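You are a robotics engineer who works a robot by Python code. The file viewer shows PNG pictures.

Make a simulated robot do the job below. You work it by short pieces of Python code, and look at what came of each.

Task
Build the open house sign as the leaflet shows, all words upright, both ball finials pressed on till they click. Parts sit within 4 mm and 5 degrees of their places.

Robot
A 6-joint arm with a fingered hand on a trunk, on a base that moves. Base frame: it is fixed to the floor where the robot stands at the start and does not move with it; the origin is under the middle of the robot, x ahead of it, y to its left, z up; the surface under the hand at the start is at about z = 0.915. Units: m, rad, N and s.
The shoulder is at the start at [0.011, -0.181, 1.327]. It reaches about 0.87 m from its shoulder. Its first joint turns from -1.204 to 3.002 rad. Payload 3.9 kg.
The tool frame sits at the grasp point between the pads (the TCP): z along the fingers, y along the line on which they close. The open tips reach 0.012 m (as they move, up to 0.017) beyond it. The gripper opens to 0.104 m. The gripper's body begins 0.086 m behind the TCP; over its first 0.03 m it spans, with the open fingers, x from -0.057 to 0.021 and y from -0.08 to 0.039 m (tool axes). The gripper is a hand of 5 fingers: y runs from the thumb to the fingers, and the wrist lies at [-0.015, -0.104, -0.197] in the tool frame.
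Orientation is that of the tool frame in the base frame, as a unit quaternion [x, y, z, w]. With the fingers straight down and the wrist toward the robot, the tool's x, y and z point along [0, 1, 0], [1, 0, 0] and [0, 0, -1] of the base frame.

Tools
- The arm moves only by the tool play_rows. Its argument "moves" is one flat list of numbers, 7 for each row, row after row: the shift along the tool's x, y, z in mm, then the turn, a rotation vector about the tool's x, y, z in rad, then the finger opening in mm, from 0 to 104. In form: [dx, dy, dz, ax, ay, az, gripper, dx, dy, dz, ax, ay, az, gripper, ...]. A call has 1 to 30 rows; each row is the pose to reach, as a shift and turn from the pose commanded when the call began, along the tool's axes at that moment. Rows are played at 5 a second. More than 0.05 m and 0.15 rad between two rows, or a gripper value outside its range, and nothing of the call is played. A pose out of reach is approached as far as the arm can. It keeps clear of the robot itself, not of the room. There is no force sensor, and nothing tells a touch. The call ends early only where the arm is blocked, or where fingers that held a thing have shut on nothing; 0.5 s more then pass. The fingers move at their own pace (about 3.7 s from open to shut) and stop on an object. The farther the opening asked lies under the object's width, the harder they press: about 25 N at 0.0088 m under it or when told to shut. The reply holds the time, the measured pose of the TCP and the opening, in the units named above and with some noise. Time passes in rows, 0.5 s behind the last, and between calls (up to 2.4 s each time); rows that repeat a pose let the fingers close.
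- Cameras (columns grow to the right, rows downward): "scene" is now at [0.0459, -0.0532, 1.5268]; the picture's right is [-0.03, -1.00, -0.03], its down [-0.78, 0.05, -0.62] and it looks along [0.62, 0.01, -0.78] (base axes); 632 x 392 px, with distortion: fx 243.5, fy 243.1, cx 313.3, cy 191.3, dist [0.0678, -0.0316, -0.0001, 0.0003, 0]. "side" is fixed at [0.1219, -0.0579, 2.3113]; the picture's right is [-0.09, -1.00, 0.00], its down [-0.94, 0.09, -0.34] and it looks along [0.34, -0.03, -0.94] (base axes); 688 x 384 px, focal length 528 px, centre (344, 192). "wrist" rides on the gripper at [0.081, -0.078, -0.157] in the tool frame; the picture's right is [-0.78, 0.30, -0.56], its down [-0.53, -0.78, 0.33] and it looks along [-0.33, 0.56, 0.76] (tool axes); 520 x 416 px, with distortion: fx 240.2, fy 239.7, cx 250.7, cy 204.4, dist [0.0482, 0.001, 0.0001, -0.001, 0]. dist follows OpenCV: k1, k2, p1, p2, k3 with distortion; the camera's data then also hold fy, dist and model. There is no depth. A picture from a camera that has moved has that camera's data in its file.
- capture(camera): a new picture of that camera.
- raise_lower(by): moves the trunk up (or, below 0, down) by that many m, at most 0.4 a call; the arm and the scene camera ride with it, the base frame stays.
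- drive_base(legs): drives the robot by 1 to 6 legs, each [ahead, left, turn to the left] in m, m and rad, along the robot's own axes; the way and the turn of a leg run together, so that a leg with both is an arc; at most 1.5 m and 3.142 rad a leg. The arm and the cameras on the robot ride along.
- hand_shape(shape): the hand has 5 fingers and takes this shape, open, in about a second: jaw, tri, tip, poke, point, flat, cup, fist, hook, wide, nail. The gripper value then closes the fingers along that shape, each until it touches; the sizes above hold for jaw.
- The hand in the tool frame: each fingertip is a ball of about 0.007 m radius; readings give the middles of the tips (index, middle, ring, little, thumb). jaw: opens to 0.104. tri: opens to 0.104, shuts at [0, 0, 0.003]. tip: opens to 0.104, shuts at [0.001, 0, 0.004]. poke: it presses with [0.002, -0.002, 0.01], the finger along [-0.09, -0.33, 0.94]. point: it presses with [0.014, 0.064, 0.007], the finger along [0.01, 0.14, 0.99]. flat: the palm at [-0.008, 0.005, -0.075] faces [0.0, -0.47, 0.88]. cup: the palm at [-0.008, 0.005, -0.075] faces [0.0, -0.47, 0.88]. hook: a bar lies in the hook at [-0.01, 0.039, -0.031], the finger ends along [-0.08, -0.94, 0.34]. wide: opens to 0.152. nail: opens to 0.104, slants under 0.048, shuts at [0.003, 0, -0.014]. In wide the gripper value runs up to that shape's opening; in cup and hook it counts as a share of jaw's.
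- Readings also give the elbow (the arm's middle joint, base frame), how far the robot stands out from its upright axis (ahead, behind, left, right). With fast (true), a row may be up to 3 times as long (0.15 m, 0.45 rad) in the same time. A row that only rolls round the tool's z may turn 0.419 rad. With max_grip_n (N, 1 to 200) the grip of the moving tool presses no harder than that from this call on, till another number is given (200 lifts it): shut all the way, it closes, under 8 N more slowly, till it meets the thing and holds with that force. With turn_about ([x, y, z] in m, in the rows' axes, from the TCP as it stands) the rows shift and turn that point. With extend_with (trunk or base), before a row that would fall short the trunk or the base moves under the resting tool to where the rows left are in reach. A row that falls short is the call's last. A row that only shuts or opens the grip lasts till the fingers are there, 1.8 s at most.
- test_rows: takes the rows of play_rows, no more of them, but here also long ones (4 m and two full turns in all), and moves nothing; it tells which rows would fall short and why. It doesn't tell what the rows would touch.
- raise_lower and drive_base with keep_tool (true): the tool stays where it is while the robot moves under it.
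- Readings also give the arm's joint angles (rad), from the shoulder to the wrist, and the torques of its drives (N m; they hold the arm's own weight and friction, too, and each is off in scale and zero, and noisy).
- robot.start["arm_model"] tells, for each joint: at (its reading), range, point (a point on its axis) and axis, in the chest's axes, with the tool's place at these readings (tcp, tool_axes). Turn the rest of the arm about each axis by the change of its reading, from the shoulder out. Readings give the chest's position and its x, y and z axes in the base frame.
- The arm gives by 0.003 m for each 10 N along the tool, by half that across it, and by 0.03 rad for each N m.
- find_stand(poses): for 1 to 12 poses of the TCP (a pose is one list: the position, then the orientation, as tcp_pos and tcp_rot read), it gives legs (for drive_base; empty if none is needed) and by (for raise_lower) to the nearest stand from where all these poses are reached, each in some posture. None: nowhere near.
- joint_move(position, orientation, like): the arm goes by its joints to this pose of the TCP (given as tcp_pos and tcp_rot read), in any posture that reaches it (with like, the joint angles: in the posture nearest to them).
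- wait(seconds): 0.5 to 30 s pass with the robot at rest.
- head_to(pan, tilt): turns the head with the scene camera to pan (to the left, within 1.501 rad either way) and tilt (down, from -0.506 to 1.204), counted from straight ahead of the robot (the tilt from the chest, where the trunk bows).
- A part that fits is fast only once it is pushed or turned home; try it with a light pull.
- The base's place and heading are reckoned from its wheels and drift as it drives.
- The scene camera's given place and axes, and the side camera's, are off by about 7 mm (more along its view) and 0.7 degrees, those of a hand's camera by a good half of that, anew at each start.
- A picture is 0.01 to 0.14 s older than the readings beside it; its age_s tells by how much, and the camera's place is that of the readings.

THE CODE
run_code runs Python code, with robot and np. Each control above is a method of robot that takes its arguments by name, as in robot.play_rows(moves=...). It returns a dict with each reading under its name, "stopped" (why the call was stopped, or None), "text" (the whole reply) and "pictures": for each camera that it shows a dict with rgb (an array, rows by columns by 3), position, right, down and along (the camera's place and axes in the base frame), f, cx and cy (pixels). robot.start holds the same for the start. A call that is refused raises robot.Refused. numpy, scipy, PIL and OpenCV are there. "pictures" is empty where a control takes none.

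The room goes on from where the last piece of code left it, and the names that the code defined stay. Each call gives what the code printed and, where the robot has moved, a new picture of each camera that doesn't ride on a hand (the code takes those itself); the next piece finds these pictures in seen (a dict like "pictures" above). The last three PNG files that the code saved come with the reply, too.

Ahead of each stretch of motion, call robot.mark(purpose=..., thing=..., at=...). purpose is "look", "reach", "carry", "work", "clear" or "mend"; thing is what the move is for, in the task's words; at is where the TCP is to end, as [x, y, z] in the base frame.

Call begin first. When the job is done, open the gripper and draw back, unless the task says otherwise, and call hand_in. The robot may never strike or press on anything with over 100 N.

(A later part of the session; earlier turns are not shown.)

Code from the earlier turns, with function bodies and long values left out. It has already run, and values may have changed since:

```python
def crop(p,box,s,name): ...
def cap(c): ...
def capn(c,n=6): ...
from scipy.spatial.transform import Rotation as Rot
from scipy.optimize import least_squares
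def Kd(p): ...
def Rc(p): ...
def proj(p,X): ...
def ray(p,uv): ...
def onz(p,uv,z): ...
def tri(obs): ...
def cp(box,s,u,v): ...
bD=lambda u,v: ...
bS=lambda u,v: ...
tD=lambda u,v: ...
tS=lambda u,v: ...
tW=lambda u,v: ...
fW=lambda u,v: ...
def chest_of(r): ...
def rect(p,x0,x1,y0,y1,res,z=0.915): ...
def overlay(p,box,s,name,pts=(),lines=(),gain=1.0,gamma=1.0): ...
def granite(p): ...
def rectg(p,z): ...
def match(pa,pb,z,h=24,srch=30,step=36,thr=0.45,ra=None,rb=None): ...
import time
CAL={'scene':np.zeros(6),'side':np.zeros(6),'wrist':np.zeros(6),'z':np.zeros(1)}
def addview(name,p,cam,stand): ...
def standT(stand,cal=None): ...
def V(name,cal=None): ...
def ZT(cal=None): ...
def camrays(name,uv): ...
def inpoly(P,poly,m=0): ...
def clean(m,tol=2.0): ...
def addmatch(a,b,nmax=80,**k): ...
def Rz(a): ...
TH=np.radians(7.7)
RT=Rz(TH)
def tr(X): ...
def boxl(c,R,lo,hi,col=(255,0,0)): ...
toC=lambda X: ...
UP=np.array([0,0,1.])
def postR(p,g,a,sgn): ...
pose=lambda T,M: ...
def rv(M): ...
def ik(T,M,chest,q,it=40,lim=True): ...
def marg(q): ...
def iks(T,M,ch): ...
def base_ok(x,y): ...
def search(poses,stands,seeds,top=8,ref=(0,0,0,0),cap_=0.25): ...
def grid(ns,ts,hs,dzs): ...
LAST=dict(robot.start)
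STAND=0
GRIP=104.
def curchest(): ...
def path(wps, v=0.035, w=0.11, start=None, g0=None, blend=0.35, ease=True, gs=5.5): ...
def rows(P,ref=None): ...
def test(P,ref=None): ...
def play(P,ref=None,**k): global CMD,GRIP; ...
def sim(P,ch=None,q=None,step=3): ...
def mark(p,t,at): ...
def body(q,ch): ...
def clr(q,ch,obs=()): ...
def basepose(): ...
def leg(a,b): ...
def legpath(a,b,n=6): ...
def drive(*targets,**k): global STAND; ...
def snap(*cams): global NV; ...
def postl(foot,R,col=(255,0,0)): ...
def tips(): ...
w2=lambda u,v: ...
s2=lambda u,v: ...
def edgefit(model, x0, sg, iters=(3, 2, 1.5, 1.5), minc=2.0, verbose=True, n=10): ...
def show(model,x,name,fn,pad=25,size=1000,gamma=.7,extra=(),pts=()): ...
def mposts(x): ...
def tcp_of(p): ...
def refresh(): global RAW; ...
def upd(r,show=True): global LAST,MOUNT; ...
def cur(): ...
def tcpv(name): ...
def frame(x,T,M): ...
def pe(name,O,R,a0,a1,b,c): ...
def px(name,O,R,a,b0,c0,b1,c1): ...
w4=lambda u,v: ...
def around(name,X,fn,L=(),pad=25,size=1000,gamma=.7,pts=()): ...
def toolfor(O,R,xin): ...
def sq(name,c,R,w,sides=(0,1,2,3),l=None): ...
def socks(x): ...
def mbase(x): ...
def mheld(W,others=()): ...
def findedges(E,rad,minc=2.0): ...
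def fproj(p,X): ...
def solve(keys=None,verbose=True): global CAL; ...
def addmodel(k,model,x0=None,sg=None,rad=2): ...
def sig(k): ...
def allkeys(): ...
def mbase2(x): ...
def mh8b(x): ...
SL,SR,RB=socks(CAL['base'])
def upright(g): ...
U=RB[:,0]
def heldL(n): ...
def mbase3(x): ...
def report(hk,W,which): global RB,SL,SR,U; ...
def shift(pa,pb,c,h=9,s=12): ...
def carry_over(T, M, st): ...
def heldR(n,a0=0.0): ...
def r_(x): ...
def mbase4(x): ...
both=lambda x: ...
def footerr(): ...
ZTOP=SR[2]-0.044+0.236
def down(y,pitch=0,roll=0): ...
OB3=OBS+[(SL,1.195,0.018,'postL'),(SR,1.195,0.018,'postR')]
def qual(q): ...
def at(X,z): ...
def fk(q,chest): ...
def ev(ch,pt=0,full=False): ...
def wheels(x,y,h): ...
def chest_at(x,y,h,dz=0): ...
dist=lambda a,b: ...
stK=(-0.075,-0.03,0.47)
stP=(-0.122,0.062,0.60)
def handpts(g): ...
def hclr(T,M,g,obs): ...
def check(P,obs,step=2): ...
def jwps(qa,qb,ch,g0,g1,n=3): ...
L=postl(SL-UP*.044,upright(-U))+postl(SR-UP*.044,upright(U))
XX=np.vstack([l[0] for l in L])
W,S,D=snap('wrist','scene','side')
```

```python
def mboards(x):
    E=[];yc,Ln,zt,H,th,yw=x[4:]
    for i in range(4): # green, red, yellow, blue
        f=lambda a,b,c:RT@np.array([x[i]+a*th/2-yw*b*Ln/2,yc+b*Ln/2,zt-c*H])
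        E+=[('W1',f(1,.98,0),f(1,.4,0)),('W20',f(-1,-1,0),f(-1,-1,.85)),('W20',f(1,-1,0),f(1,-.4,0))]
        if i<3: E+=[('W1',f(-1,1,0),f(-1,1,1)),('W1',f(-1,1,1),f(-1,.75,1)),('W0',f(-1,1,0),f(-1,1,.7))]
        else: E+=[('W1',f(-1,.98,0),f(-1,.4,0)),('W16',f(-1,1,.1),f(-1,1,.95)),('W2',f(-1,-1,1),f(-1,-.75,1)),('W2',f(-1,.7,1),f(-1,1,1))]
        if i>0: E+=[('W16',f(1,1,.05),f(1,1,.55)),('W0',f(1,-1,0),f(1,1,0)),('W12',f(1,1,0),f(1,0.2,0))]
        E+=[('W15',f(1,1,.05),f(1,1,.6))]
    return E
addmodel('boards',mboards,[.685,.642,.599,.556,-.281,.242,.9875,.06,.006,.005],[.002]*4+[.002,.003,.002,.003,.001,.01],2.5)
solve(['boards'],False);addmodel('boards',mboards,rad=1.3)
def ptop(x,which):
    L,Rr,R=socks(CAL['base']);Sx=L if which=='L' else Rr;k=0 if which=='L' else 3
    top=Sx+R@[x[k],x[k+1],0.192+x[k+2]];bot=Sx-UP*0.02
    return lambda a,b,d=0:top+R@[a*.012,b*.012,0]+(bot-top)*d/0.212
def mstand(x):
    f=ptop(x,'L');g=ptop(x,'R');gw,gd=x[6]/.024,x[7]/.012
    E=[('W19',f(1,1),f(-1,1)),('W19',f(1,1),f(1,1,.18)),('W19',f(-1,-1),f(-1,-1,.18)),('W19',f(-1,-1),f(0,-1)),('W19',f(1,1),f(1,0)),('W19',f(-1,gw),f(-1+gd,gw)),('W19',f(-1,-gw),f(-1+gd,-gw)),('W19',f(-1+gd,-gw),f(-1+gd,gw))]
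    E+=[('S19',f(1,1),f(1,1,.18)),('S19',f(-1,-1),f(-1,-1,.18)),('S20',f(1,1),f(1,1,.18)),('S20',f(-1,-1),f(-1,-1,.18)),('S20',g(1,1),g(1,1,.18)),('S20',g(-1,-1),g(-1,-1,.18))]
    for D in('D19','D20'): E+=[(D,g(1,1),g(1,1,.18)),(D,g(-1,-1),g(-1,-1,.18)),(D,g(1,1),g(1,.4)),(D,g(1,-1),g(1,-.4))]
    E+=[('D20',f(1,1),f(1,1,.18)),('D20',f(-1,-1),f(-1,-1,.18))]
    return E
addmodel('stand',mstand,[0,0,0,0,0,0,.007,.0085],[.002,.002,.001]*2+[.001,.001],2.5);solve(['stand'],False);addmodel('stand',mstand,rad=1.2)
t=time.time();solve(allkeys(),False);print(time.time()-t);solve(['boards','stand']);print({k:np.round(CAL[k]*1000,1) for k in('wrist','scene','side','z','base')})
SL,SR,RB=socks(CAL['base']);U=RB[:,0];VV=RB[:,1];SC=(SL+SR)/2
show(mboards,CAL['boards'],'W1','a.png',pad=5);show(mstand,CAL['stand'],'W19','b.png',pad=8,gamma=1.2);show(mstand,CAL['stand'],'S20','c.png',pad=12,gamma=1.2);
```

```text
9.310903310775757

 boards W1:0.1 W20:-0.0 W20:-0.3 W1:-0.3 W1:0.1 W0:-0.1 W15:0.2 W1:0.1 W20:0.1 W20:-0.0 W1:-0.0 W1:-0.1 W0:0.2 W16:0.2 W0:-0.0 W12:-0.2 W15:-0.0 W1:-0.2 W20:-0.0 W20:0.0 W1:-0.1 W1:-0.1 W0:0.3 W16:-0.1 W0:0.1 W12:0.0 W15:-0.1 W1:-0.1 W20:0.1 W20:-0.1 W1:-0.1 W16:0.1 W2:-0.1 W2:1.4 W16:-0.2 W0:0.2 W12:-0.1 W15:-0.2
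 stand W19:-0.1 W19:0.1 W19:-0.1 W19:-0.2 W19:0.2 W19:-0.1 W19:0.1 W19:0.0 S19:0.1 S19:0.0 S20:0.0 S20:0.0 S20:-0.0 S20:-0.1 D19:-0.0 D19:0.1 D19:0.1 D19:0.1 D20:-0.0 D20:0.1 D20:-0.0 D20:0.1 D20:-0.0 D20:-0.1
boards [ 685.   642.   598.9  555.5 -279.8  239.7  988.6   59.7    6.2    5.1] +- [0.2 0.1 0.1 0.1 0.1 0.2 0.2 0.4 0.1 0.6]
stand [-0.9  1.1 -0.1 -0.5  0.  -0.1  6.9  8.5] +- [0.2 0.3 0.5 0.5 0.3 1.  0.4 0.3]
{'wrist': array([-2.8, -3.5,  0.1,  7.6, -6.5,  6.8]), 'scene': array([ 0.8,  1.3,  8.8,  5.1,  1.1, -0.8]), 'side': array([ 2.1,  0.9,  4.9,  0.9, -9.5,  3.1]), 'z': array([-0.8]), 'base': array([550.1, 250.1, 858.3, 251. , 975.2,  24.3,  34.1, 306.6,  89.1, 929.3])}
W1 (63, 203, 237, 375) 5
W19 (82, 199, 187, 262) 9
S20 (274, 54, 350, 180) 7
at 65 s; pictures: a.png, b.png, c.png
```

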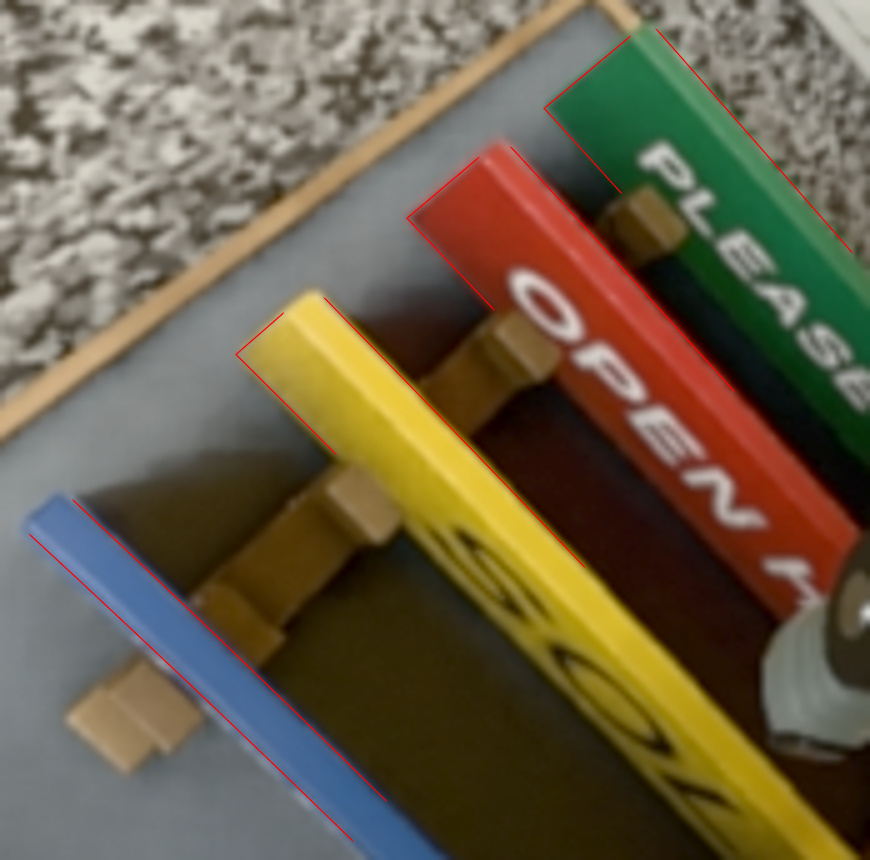

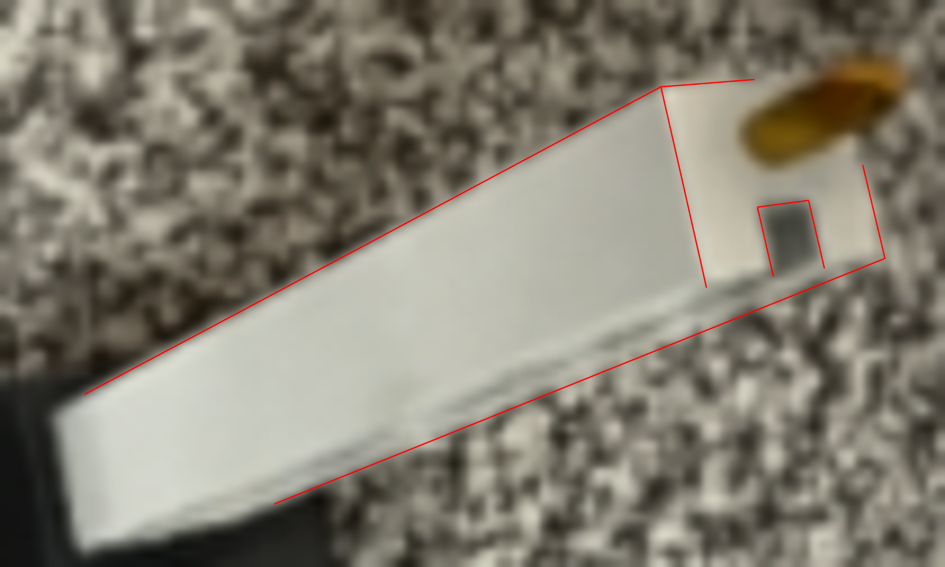

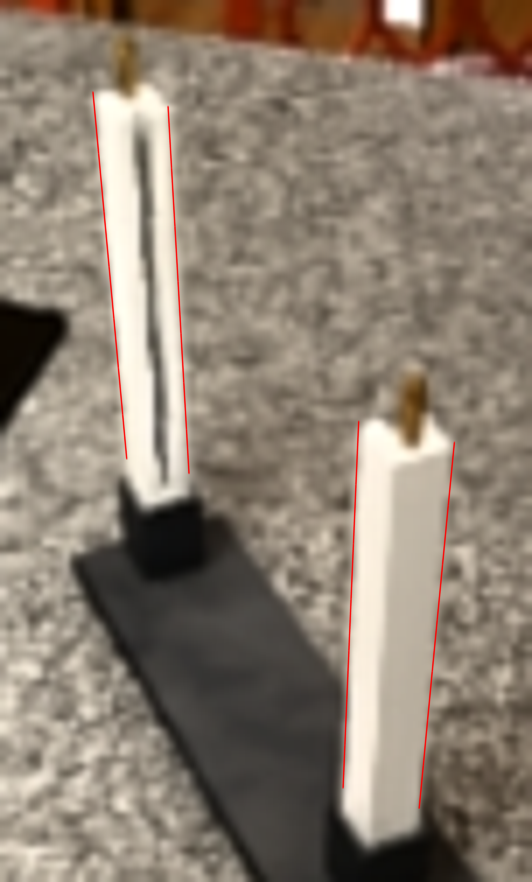

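```python
xB=CAL['boards'];RBD=Rz(TH+xB[9]);MK=Rz(0.03)@down(RBD[:,0])
def gpos(i): return RT@[xB[i]-0.0013,xB[4]+0.002,xB[6]-0.0062]
G=gpos(0);refresh()
P=path([(G+UP*0.07,MK,22),(G+UP*0.022,MK,20,0.02)],v=0.04);check(P+[(G,MK,20)],OB3,3)
mark('reach','green board',G);play(P)
def boardl(O,R,col=(255,0,0)): return boxl(O,R,[-.12,-.003,0],[.12,.003,.06],col)
W,=snap('wrist')
overlay(V(W),(0,0,520,416),2.4,'a.png',[(tips(),(0,255,0))],boardl(RT@[xB[0],xB[4],xB[6]],down(RBD[:,0])),gamma=.8);
```

```text
0 [ 0.607 -0.361  1.259] [ 0.78  0.93  0.    1.67  0.44 -1.78  0.21]  (0.251, 'elbow-counter') (0.404, 'postR', 22)
3 [ 0.647 -0.295  1.182] [ 0.79  0.71  0.    1.51  0.33 -1.66  0.16]  (0.209, 'elbow-counter') (0.342, 'postR', 22)
6 [ 0.691 -0.222  1.097] [ 0.86  0.51  0.    1.21  0.26 -1.44  0.09]  (0.174, 'elbow-ball2') (0.289, 'postR', 22)
9 [ 0.715 -0.184  1.025] [ 0.91  0.42  0.    0.92  0.24 -1.21  0.03]  (0.16, 'palm-counter') (0.272, 'postR', 22)
12 [ 0.715 -0.184  0.982] [ 0.88  0.41  0.    0.84  0.24 -1.1   0.02]  (0.117, 'palm-counter') (0.267, 'ball2', 22)
13 rows: every row is in reach

t 69.0 stop None tcp [ 0.7114 -0.182   1.0075] w 0.0192 q [0.866, 0.417, 0.0, 0.944, 0.25, -1.192, 0.042] tau [18.62, 5.42, 0.76, 7.87, -0.78, 0.95, -0.16]
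   err mm [-3.3  1.7  3.1] deg [ 0.17 -0.07  0.06]
['W21']
at 69 s; pictures: scene, side, a.png
```

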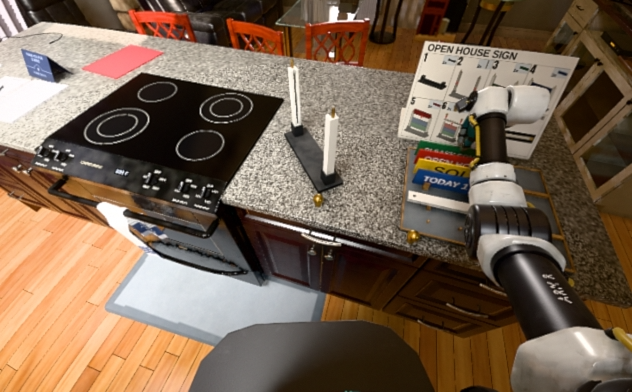

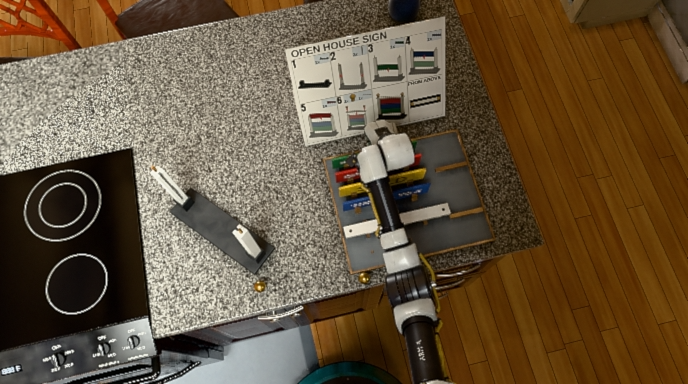

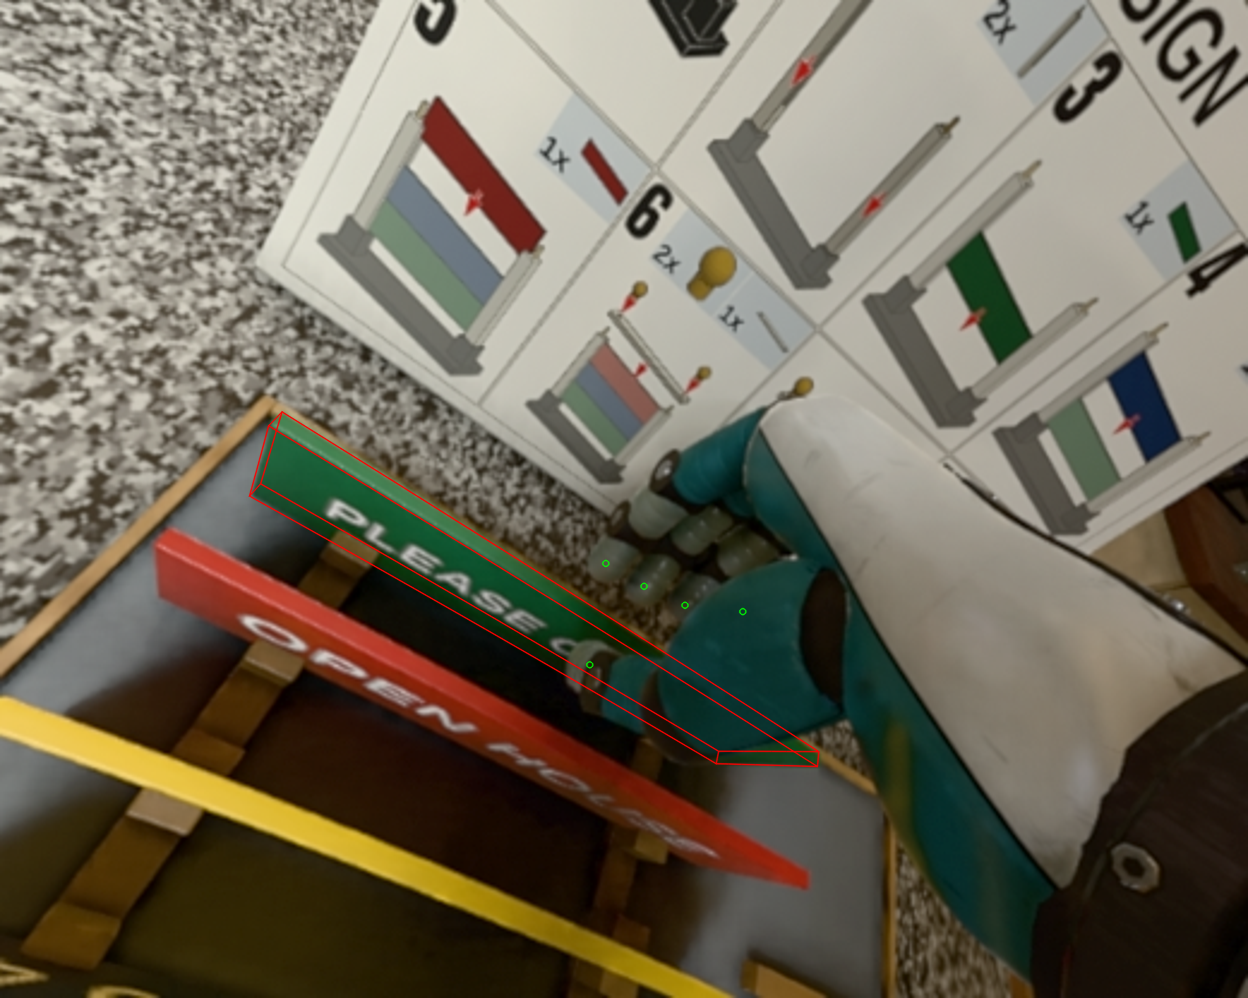

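```python
refresh();print(cur()[0])
P=path([(G,MK,20)],v=0.012)+[(G,MK,14),(G,MK,8),(G,MK,0),(G,MK,0)]
play(P);print(LAST['fingertips'])
W,=snap('wrist')
overlay(V(W),(50,120,380,350),3.6,'a.png',[(tips(),(0,255,0))],boardl(RT@[xB[0],xB[4],xB[6]],down(RBD[:,0])),gamma=.7);
```

```text
[ 0.7114 -0.182   1.0075]
t 71.9 stop None tcp [ 0.7139 -0.1842  0.9819] w 0.0069 q [0.874, 0.41, 0.0, 0.85, 0.253, -1.107, 0.016] tau [17.91, 5.34, 0.44, 8.55, -0.71, 0.83, 0.05]
   err mm [-0.8 -0.6 -0.5] deg [ 0.13 -0.11  0.27]
[[0.0072, 0.0092, 0.0032], [-0.0115, 0.0105, 0.0029], [-0.0272, 0.0089, 0.0001], [-0.0428, 0.008, -0.0114], [0.001, -0.0049, 0.0012]]
['W22']
at 72 s; pictures: scene, side, a.png
```

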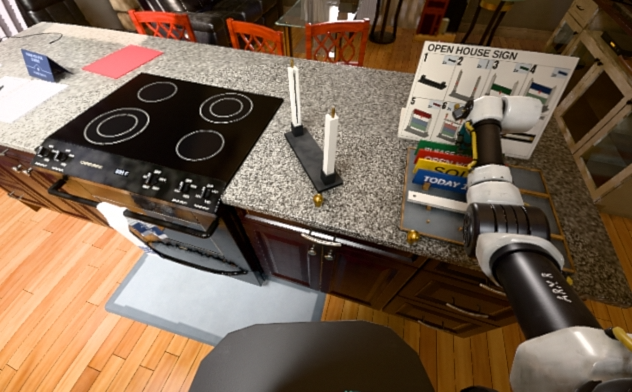

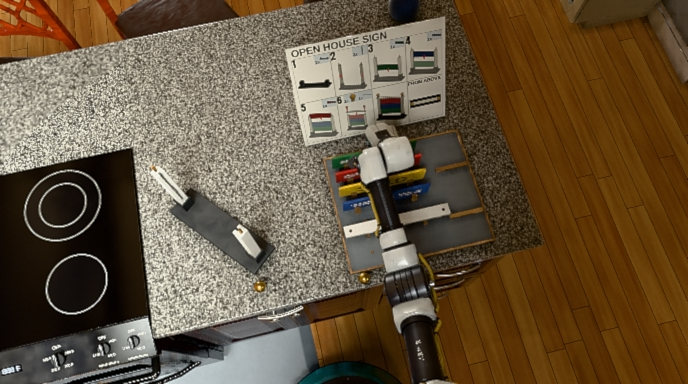

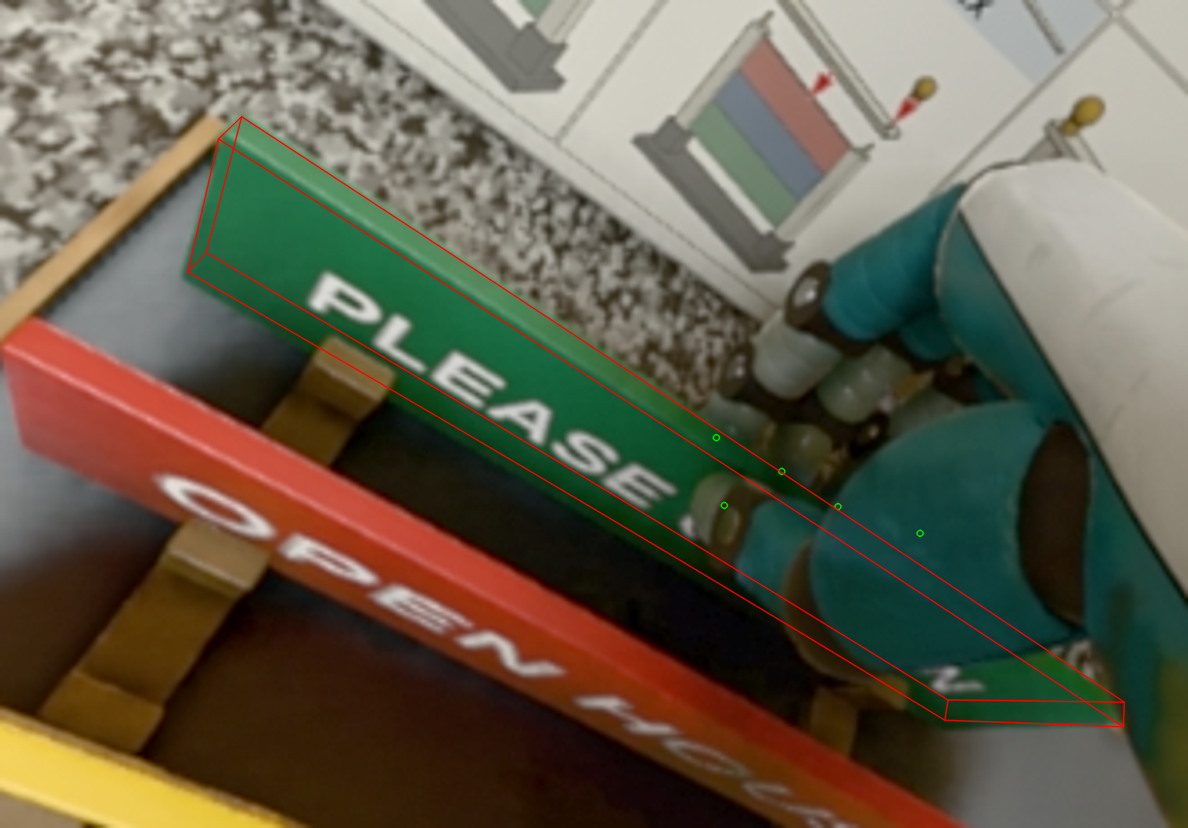

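```python
refresh();T,M=cur();O=RT@[xB[0],xB[4],xB[6]];R=down(RBD[:,0]);xin=np.r_[M.T@(O-T),rv(M.T@R)];print(xin)
mark('carry','green board',at(SC,1.032))
r=play(path([(T+UP*0.025,M,0,0.012),(T+UP*0.095,M,0,0.03)]));print(LAST['fingertips'])
sh=shift(V('W22'),capn('wrist',3),(150,207),h=7,s=20);print(sh)
if r['grip_width']>0.003 and np.linalg.norm(sh[0])<12: drive(stP)
```

```text
[-0.0016  0.0022 -0.0067  0.0023 -0.0019  0.0347]
t 73.7 stop None tcp [ 0.7161 -0.1845  1.0783] w 0.0056 q [0.967, 0.436, 0.0, 0.99, 0.243, -1.337, 0.031] tau [18.93, 5.12, 0.67, 7.98, -0.63, 0.9, -0.03]
   err mm [ 2.2 -0.2  1.4] deg [-0.11  0.03 -0.23]
[[0.0089, 0.01, 0.0022], [-0.0113, 0.0082, 0.0026], [-0.0284, 0.008, -0.0002], [-0.0428, 0.008, -0.0114], [0.0021, -0.0059, 0.0012]]
(array([ 0. , -3.5]), 0.97)
t 75.5 stop None tcp [0.6847 0.0232 1.0767] w 0.0054 q [0.97, 0.435, 0.0, 0.984, 0.239, -1.337, 0.028] tau [19.45, 5.11, 0.12, 8.43, -0.68, 1.14, -0.1]
base [-0.1198  0.0573  0.5944] chest [-0.1375, 0.0402, 1.3257] [0.0052, 0.0004, 1.0]
at 76 s; pictures: scene, side
```

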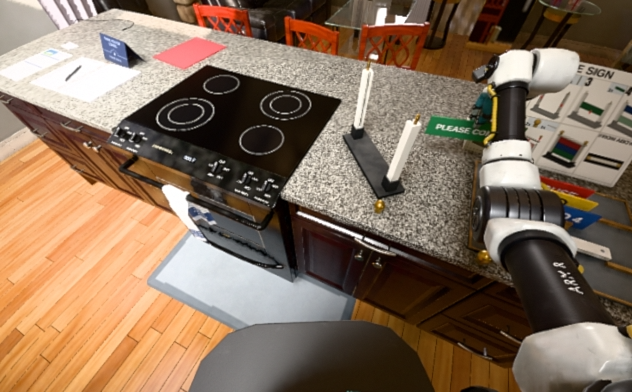

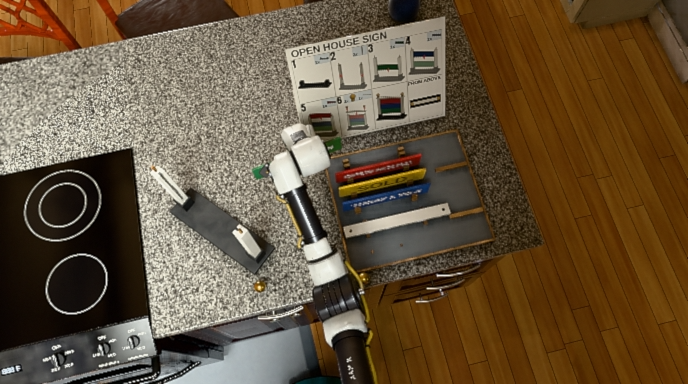

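```python
def locate(W,S,refs=('D0',)):
    addmatch(S,'D0',80)
    for r_ in refs: addmatch(W,r_,80,h=20,step=22,srch=16)
    solve(['s%d'%STAND,'v_'+W,'v_'+S],False);print('stand',CAL['s%d'%STAND]*1000,'v',CAL['v_'+W]*1000,'tcp',cur()[0],'base',basepose())
refresh();W,S,D=snap('wrist','scene','side');locate(W,S,('D0','W19'))
T,M=cur();O,R=frame(xin,T,M);L=boardl(O,R);XX=np.vstack([l[0] for l in L])
around(W,XX,'a.png',L,size=1300);around(S,XX,'b.png',L);around(D,XX,'c.png',L);
```

```text
['W23', 'S23', 'D23']
S23 D0 218 shift [0.0609 0.3607] [0.4744 0.4078]
W23 D0 365 shift [-0.6851 -0.3141] [0.6125 0.261 ]
W23 W19 347 shift [-0.6854 -0.3076] [0.6125 0.3279]
stand [-1.5311  4.6195  8.7382] v [-0.2203  0.3812 -0.5748  0.3055  2.3012 -0.3771] tcp [0.6833 0.0235 1.0767] base [-0.1211  0.0582  0.5937]
W23 (76, 126, 386, 345) 4
S23 (398, 88, 551, 170) 6
D23 (225, 110, 365, 203) 7
at 76 s; pictures: a.png, b.png, c.png
```

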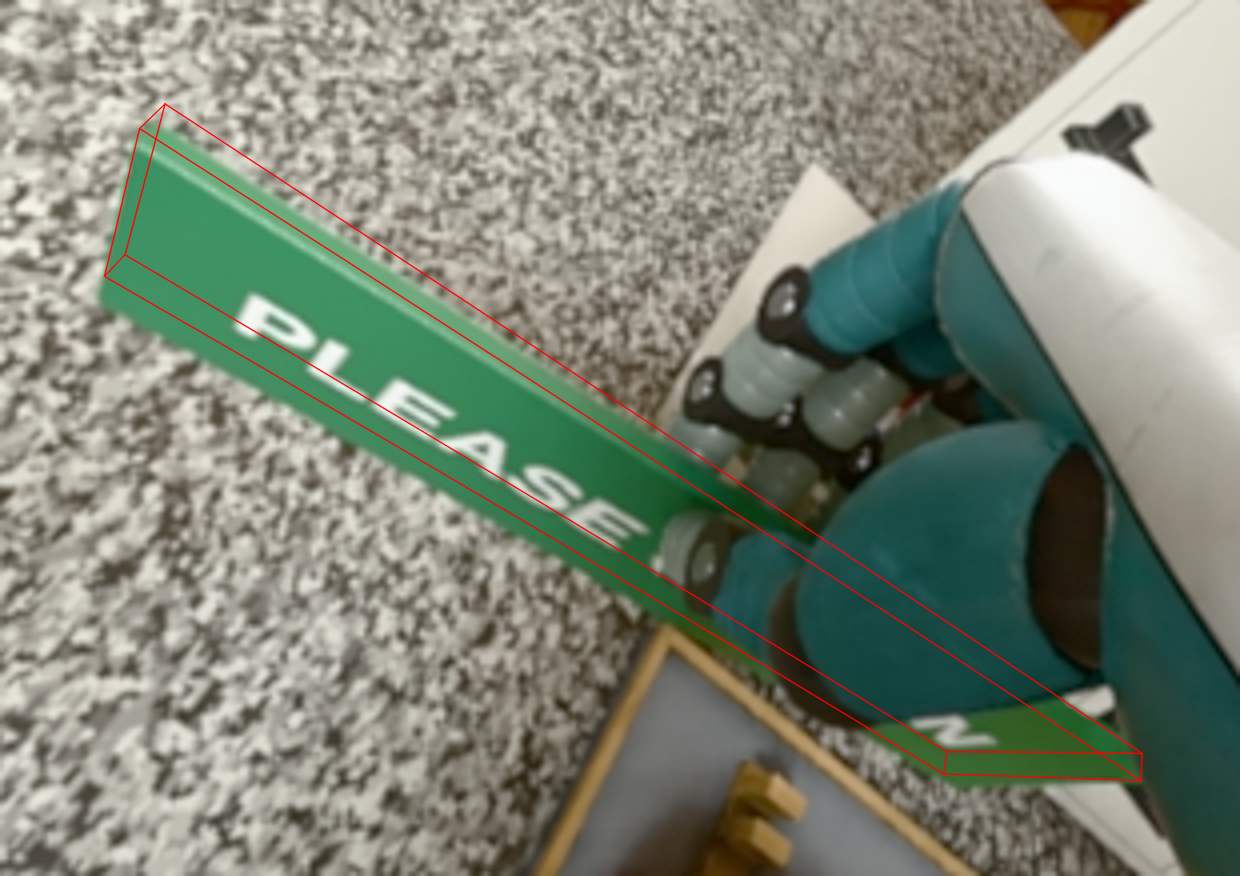

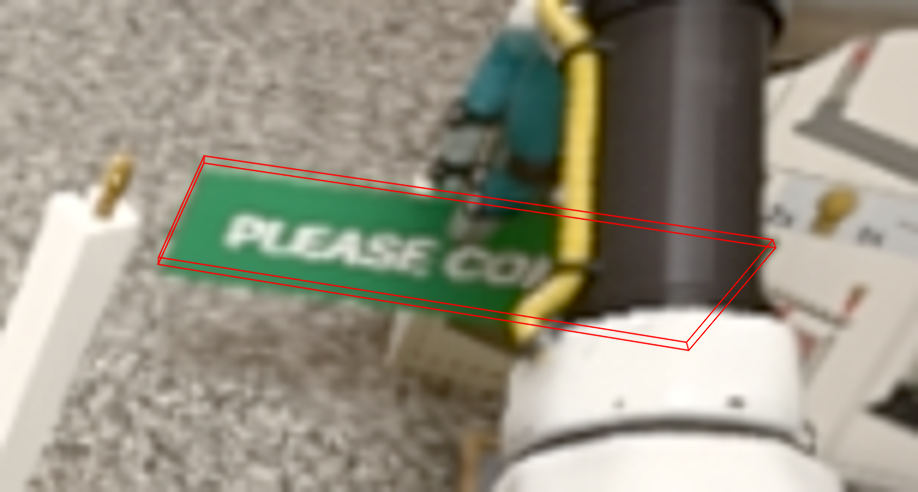

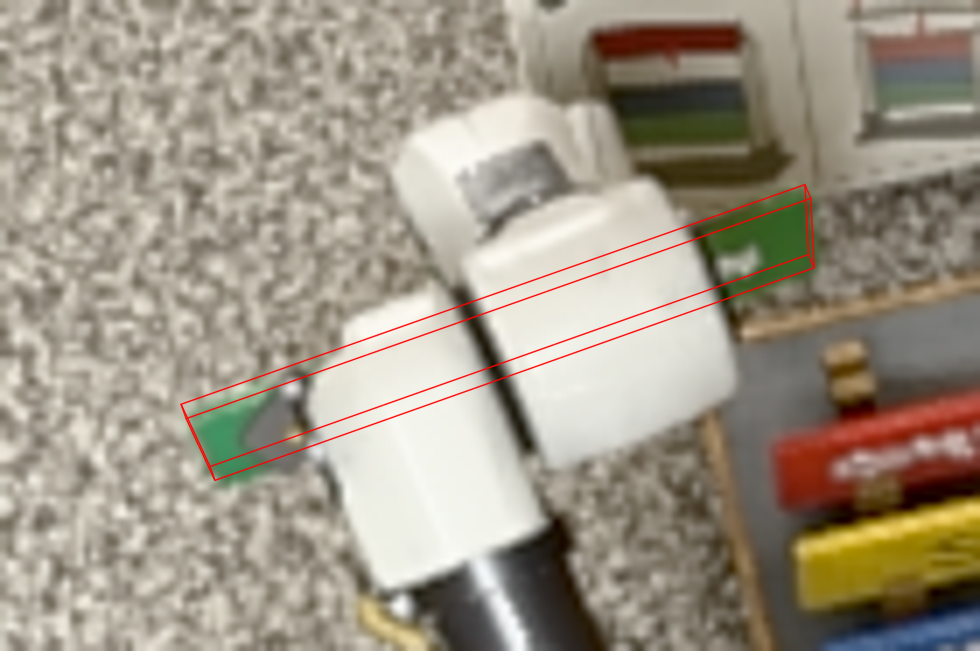

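```python
def bf(O,R): return lambda a,b,c:O+R@[a*.12,b*.003,c*.06]
def mbW(W):
    def m(x):
        f=bf(*frame(x,*tcpv(W)))
        return [(W,f(1,1,0),f(.6,1,0)),(W,f(.6,1,0),f(.2,1,0)),(W,f(1,-1,0),f(1,-1,.9)),(W,f(.98,-1,1),f(.5,-1,1)),(W,f(.5,-1,1),f(0,-1,1)),(W,f(-1,-1,.15),f(-1,-1,.9)),(W,f(-.75,-1,1),f(-.97,-1,1))]
    return m
def fitheld(key,m,x0,sg=[.002]*3+[.05,.03,.03],rads=(6,3,1.3),extra=(),verbose=True):
    addmodel(key,m,x0,sg,rads[0]);solve([key,*extra],False)
    for r_ in rads[1:]: addmodel(key,m,rad=r_);solve([key,*extra],verbose and r_==rads[-1])
    return CAL[key].copy()
def m23(x):
    f=bf(*frame(x,*tcpv('W23')))
    return mbW('W23')(x)+[('S23',f(1,1,0),f(.3,1,0)),('S23',f(1,-1,1),f(.2,-1,1)),('S23',f(1,-1,0),f(1,-1,1))]
c23=lambda u,v:cp((76,126),4,u,v)
def pnp(W,pts3,uv,x0,sg=np.array([.002]*3+[.05]*3)):
    T,M=tcpv(W);p=V(W)
    def r_(x):
        O,R=frame(x,T,M);return np.r_[(proj(p,O+np.array(pts3)@R.T)-uv).ravel(),(x-x0)/sg]
    return least_squares(r_,x0).x
BC=np.array([[.12,.003,0],[.12,-.003,0],[.12,-.003,.06],[-.12,-.003,.06]])
x1=pnp('W23',BC,[c23(157,116),c23(134,141),c23(97,303),c23(960,789)],xin)
xin=fitheld('h23',m23,x1,rads=(2.5,1.3));show(m23,xin,'W23','a.png',size=1300)
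def grooves():
    x=CAL['stand'];return ptop(x,'L')(-1+x[7]/.012,0),ptop(x,'R')(1-x[7]/.012,0)
def bgoal(dz,pitch=0):
    gl,gr=grooves();u=gl-gr;u[2]=0;u/=np.linalg.norm(u);R=down(np.cross(u,UP),pitch);c=(gl+gr)/2+UP*dz
    return c-R[:,2]*0.06,R   # bottom middle dz above the post tops
print(grooves(),np.linalg.norm(np.subtract(*grooves())))
Th,Mh=toolfor(*bgoal(0.012),xin);T,M=cur()
Mm=M@Rot.from_rotvec(rv(M.T@Mh)*0.85).as_matrix()
P=path([(Th-VV*0.07+UP*0.022-U*0.01,Mm,0),(Th+UP*0.022,Mh,0,0.025),(Th,Mh,0,0.012)],w=0.1);check(P+[(Th-UP*.2,Mh,0)],OB3,3)
for T_,M_,_ in P[5:]:
    f=bf(*frame(xin,T_,M_));print(np.round((f(1,0,1)-grooves()[0])@RB*1000),np.round((f(-1,0,1)-grooves()[1])@RB*1000))
```

```text
h23 W23:0.2 W23:0.1 W23:0.0 W23:0.0 W23:0.0 W23:0.2 W23:0.1 S23:-0.9 S23:0.3 S23:-0.1
h23 [ -1.    2.1  -5.7  59.6 -35.5  34.5] +- [0.2 0.2 0.3 3.2 4.1 1.7]
W23 (75, 130, 379, 347) 4
(array([0.6283, 0.3424, 1.1671]), array([0.47  , 0.1575, 1.1671])) 0.2434307976313383
0 [0.681 0.029 1.082] [ 0.97  0.42  0.    1.    0.21 -1.35  0.07]  (0.1, 'fore-postR') (0.1, 'postR', 22)
3 [0.651 0.087 1.141] [ 1.03  0.25  0.    1.11 -0.13 -1.53  0.39]  (0.056, 'fore-postR') (0.108, 'postR', 22)
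6 [0.62  0.15  1.206] [ 1.18  0.05  0.    1.   -0.48 -1.66  0.68]  (0.076, 'fore0-postR') (0.1, 'postR', 18)
9 [0.584 0.211 1.255] [ 1.36 -0.11  0.    0.74 -0.69 -1.76  1.01]  (0.127, 'palm-postR') (0.101, 'postR', 12)
12 [0.549 0.252 1.245] [ 1.37 -0.21  0.    0.67 -0.78 -1.82  1.2 ]  (0.123, 'palm-postR') (0.081, 'postR', 12)
15 [0.549 0.252 1.033] [ 1.01 -0.21  0.    0.68 -0.81 -1.55  1.41]  (0.039, 'palm-postR') (0.047, 'postR', 20)
16 rows: every row is in reach

[-56. -87. -40.] [ -25. -197.  -34.]
[-42. -76. -18.] [ -21. -165.  -13.]
[-29. -66.   4.] [ -16. -132.    8.]
[-18. -55.  23.] [-10. -99.  26.]
[-11. -40.  33.] [ -5. -67.  34.]
[ -6. -22.  34.] [ -2. -36.  34.]
[-3. -6. 32.] [  1. -11.  32.]
[-2. -0. 24.] [ 2. -0. 24.]
[-2. -0. 15.] [ 2.  0. 15.]
[-2. -0. 12.] [ 2.  0. 12.]
at 76 s; pictures: scene, side, a.png
```

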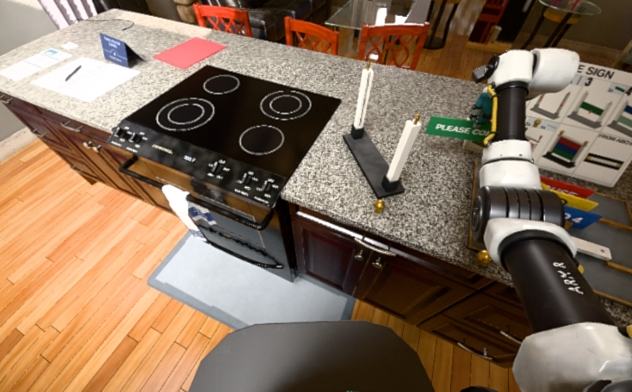

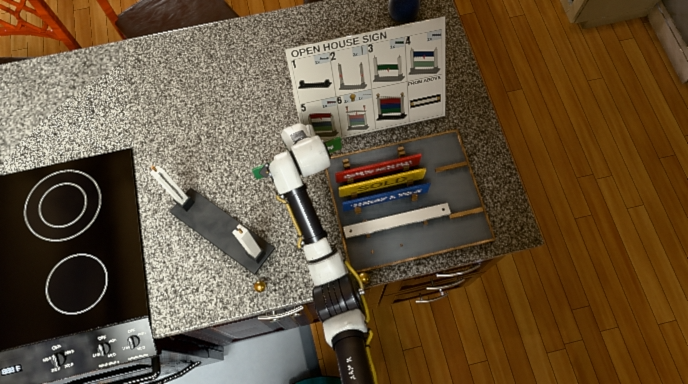

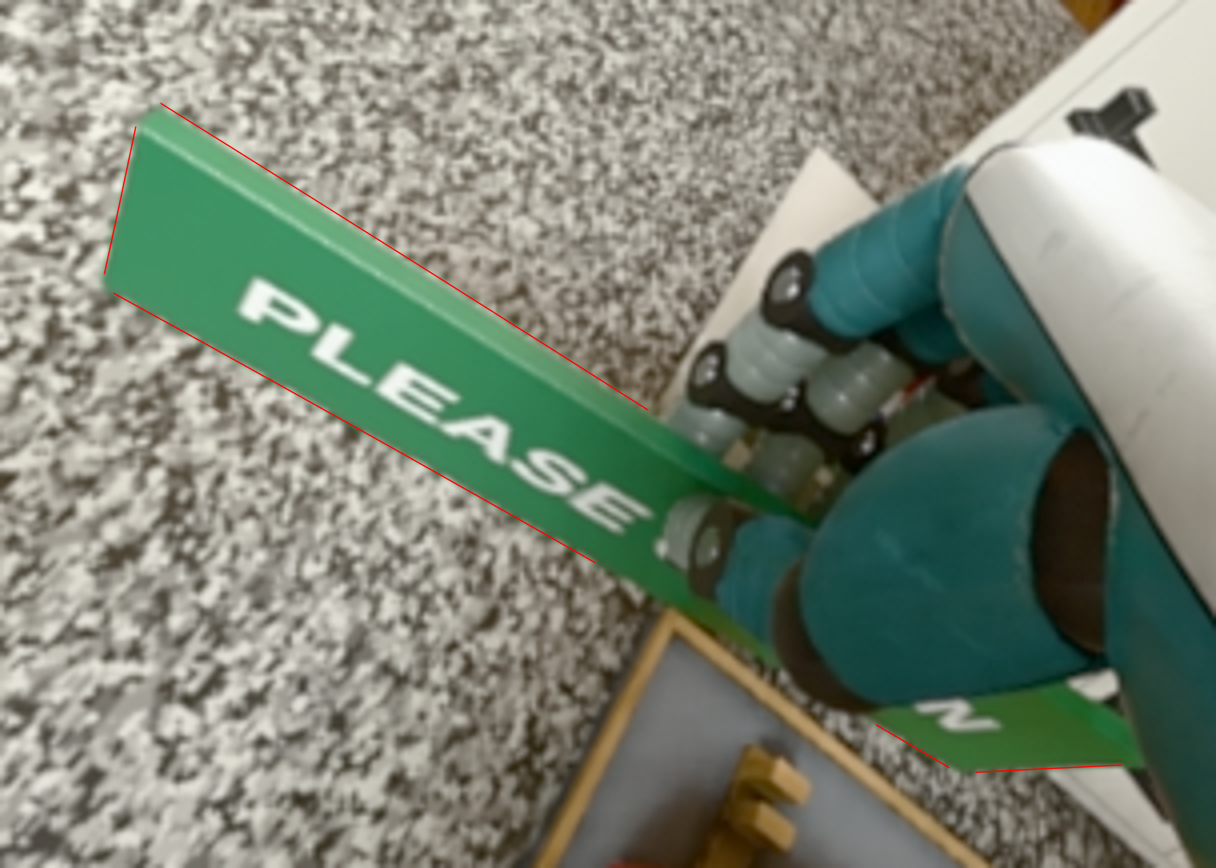

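```python
def tohover(dz=0.012,pitch=0):
    Th,Mh=toolfor(*bgoal(dz,pitch),xin);T,M=cur();rr=rv(M.T@Mh);Mi=lambda s:M@Rot.from_rotvec(rr*s).as_matrix();up=UP*(0.034-dz)
    return path([(T+(Th-T)*[.2,.2,.55],Mi(.2),GRIP),(Th-VV*0.07+up-U*0.01,Mi(.85),GRIP),(Th+up,Mh,GRIP,0.025),(Th,Mh,GRIP,0.012)],w=0.1)
P=tohover();check(P,OB3,2)
mark('carry','green board',at(SC,1.032));play(P)
```

```text
0 [0.681 0.028 1.084] [ 0.98  0.42  0.    1.    0.22 -1.36  0.05]  (0.103, 'fore-postR') (0.102, 'postR', 22)
2 [0.664 0.055 1.137] [ 1.02  0.35  0.    1.1   0.07 -1.5   0.2 ]  (0.087, 'fore-postR') (0.11, 'postR', 22)
4 [0.646 0.092 1.179] [ 1.09  0.23  0.    1.12 -0.15 -1.6   0.37]  (0.076, 'fore-postR') (0.123, 'postR', 19)
6 [0.626 0.132 1.208] [ 1.17  0.1   0.    1.05 -0.38 -1.66  0.57]  (0.074, 'fore0-postR') (0.107, 'postR', 18)
8 [0.608 0.172 1.236] [ 1.27 -0.01  0.    0.91 -0.57 -1.71  0.79]  (0.095, 'fore0-postR') (0.111, 'postR', 18)
10 [0.584 0.211 1.255] [ 1.36 -0.11  0.    0.74 -0.69 -1.76  1.01]  (0.127, 'palm-postR') (0.101, 'postR', 12)
12 [0.554 0.246 1.253] [ 1.38 -0.2   0.    0.68 -0.76 -1.82  1.17]  (0.128, 'palm-postR') (0.087, 'postR', 12)
14 [0.549 0.252 1.236] [ 1.35 -0.21  0.    0.69 -0.78 -1.82  1.2 ]  (0.115, 'palm-postR') (0.075, 'postR', 12)
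15 [0.549 0.252 1.233] [ 1.34 -0.21  0.    0.69 -0.78 -1.82  1.2 ]  (0.113, 'palm-postR') (0.074, 'postR', 12)
16 rows: every row is in reach

t 79.2 stop None tcp [0.5463 0.2524 1.2332] w 0.0066 q [1.333, -0.213, 0.0, 0.702, -0.785, -1.82, 1.199] tau [21.89, -1.33, 0.32, 7.37, -1.13, 0.49, -0.06]
   err mm [-2.3  0.4 -0.1] deg [-0.21 -0.13 -0.2 ]
at 79 s; pictures: scene, side
```

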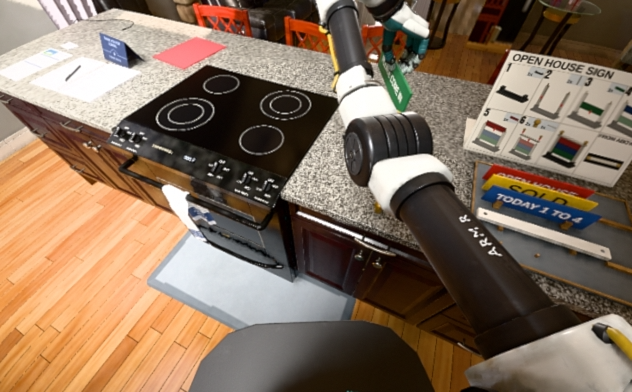

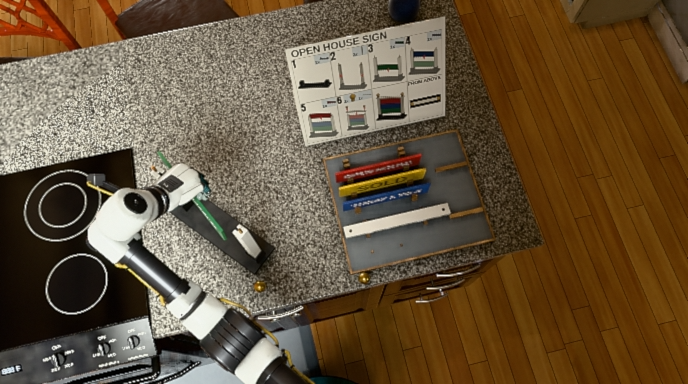

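```python
refresh();W,S,D=snap('wrist','scene','side');locate(W,S,('D0','W23'))
def topl(x=None,col=(0,255,255)):
    x=CAL['stand'] if x is None else x;L=[];gw,gd=x[6]/.024,x[7]/.012
    for f,s in((ptop(x,'L'),1),(ptop(x,'R'),-1)):
        L.append((np.array([f(s*a,b) for a,b in((1,1),(-1,1),(-1,gw),(-1+gd,gw),(-1+gd,-gw),(-1,-gw),(-1,-1),(1,-1),(1,1))]),col))
    return L
T,M=cur();O,R=frame(xin,T,M);L=boardl(O,R)+topl();XX=np.vstack([l[0] for l in L])
around(W,XX,'a.png',L,size=1400,gamma=1);around(S,XX,'b.png',L,gamma=1);around(D,XX,'c.png',L,gamma=1);
```

```text
['W24', 'S24', 'D24']
S24 D0 103 shift [ 1.2354 -0.6337] [0.4905 0.415 ]
W24 D0 388 shift [ 1.3076 -0.0425] [0.3452 0.5922]
W24 W23 274 shift [1.3318 0.2464] [0.2652 0.4174]
stand [-1.4818  4.5121  8.9168] v [ 0.2918 -0.5966  0.4485  1.4246 -0.8443 -1.2412] tcp [0.5463 0.2524 1.2332] base [-0.121   0.0577  0.5939]
W24 (42, 131, 389, 362) 4
S24 (337, 17, 450, 150) 7
D24 (120, 135, 271, 262) 6
at 79 s; pictures: a.png, b.png, c.png
```

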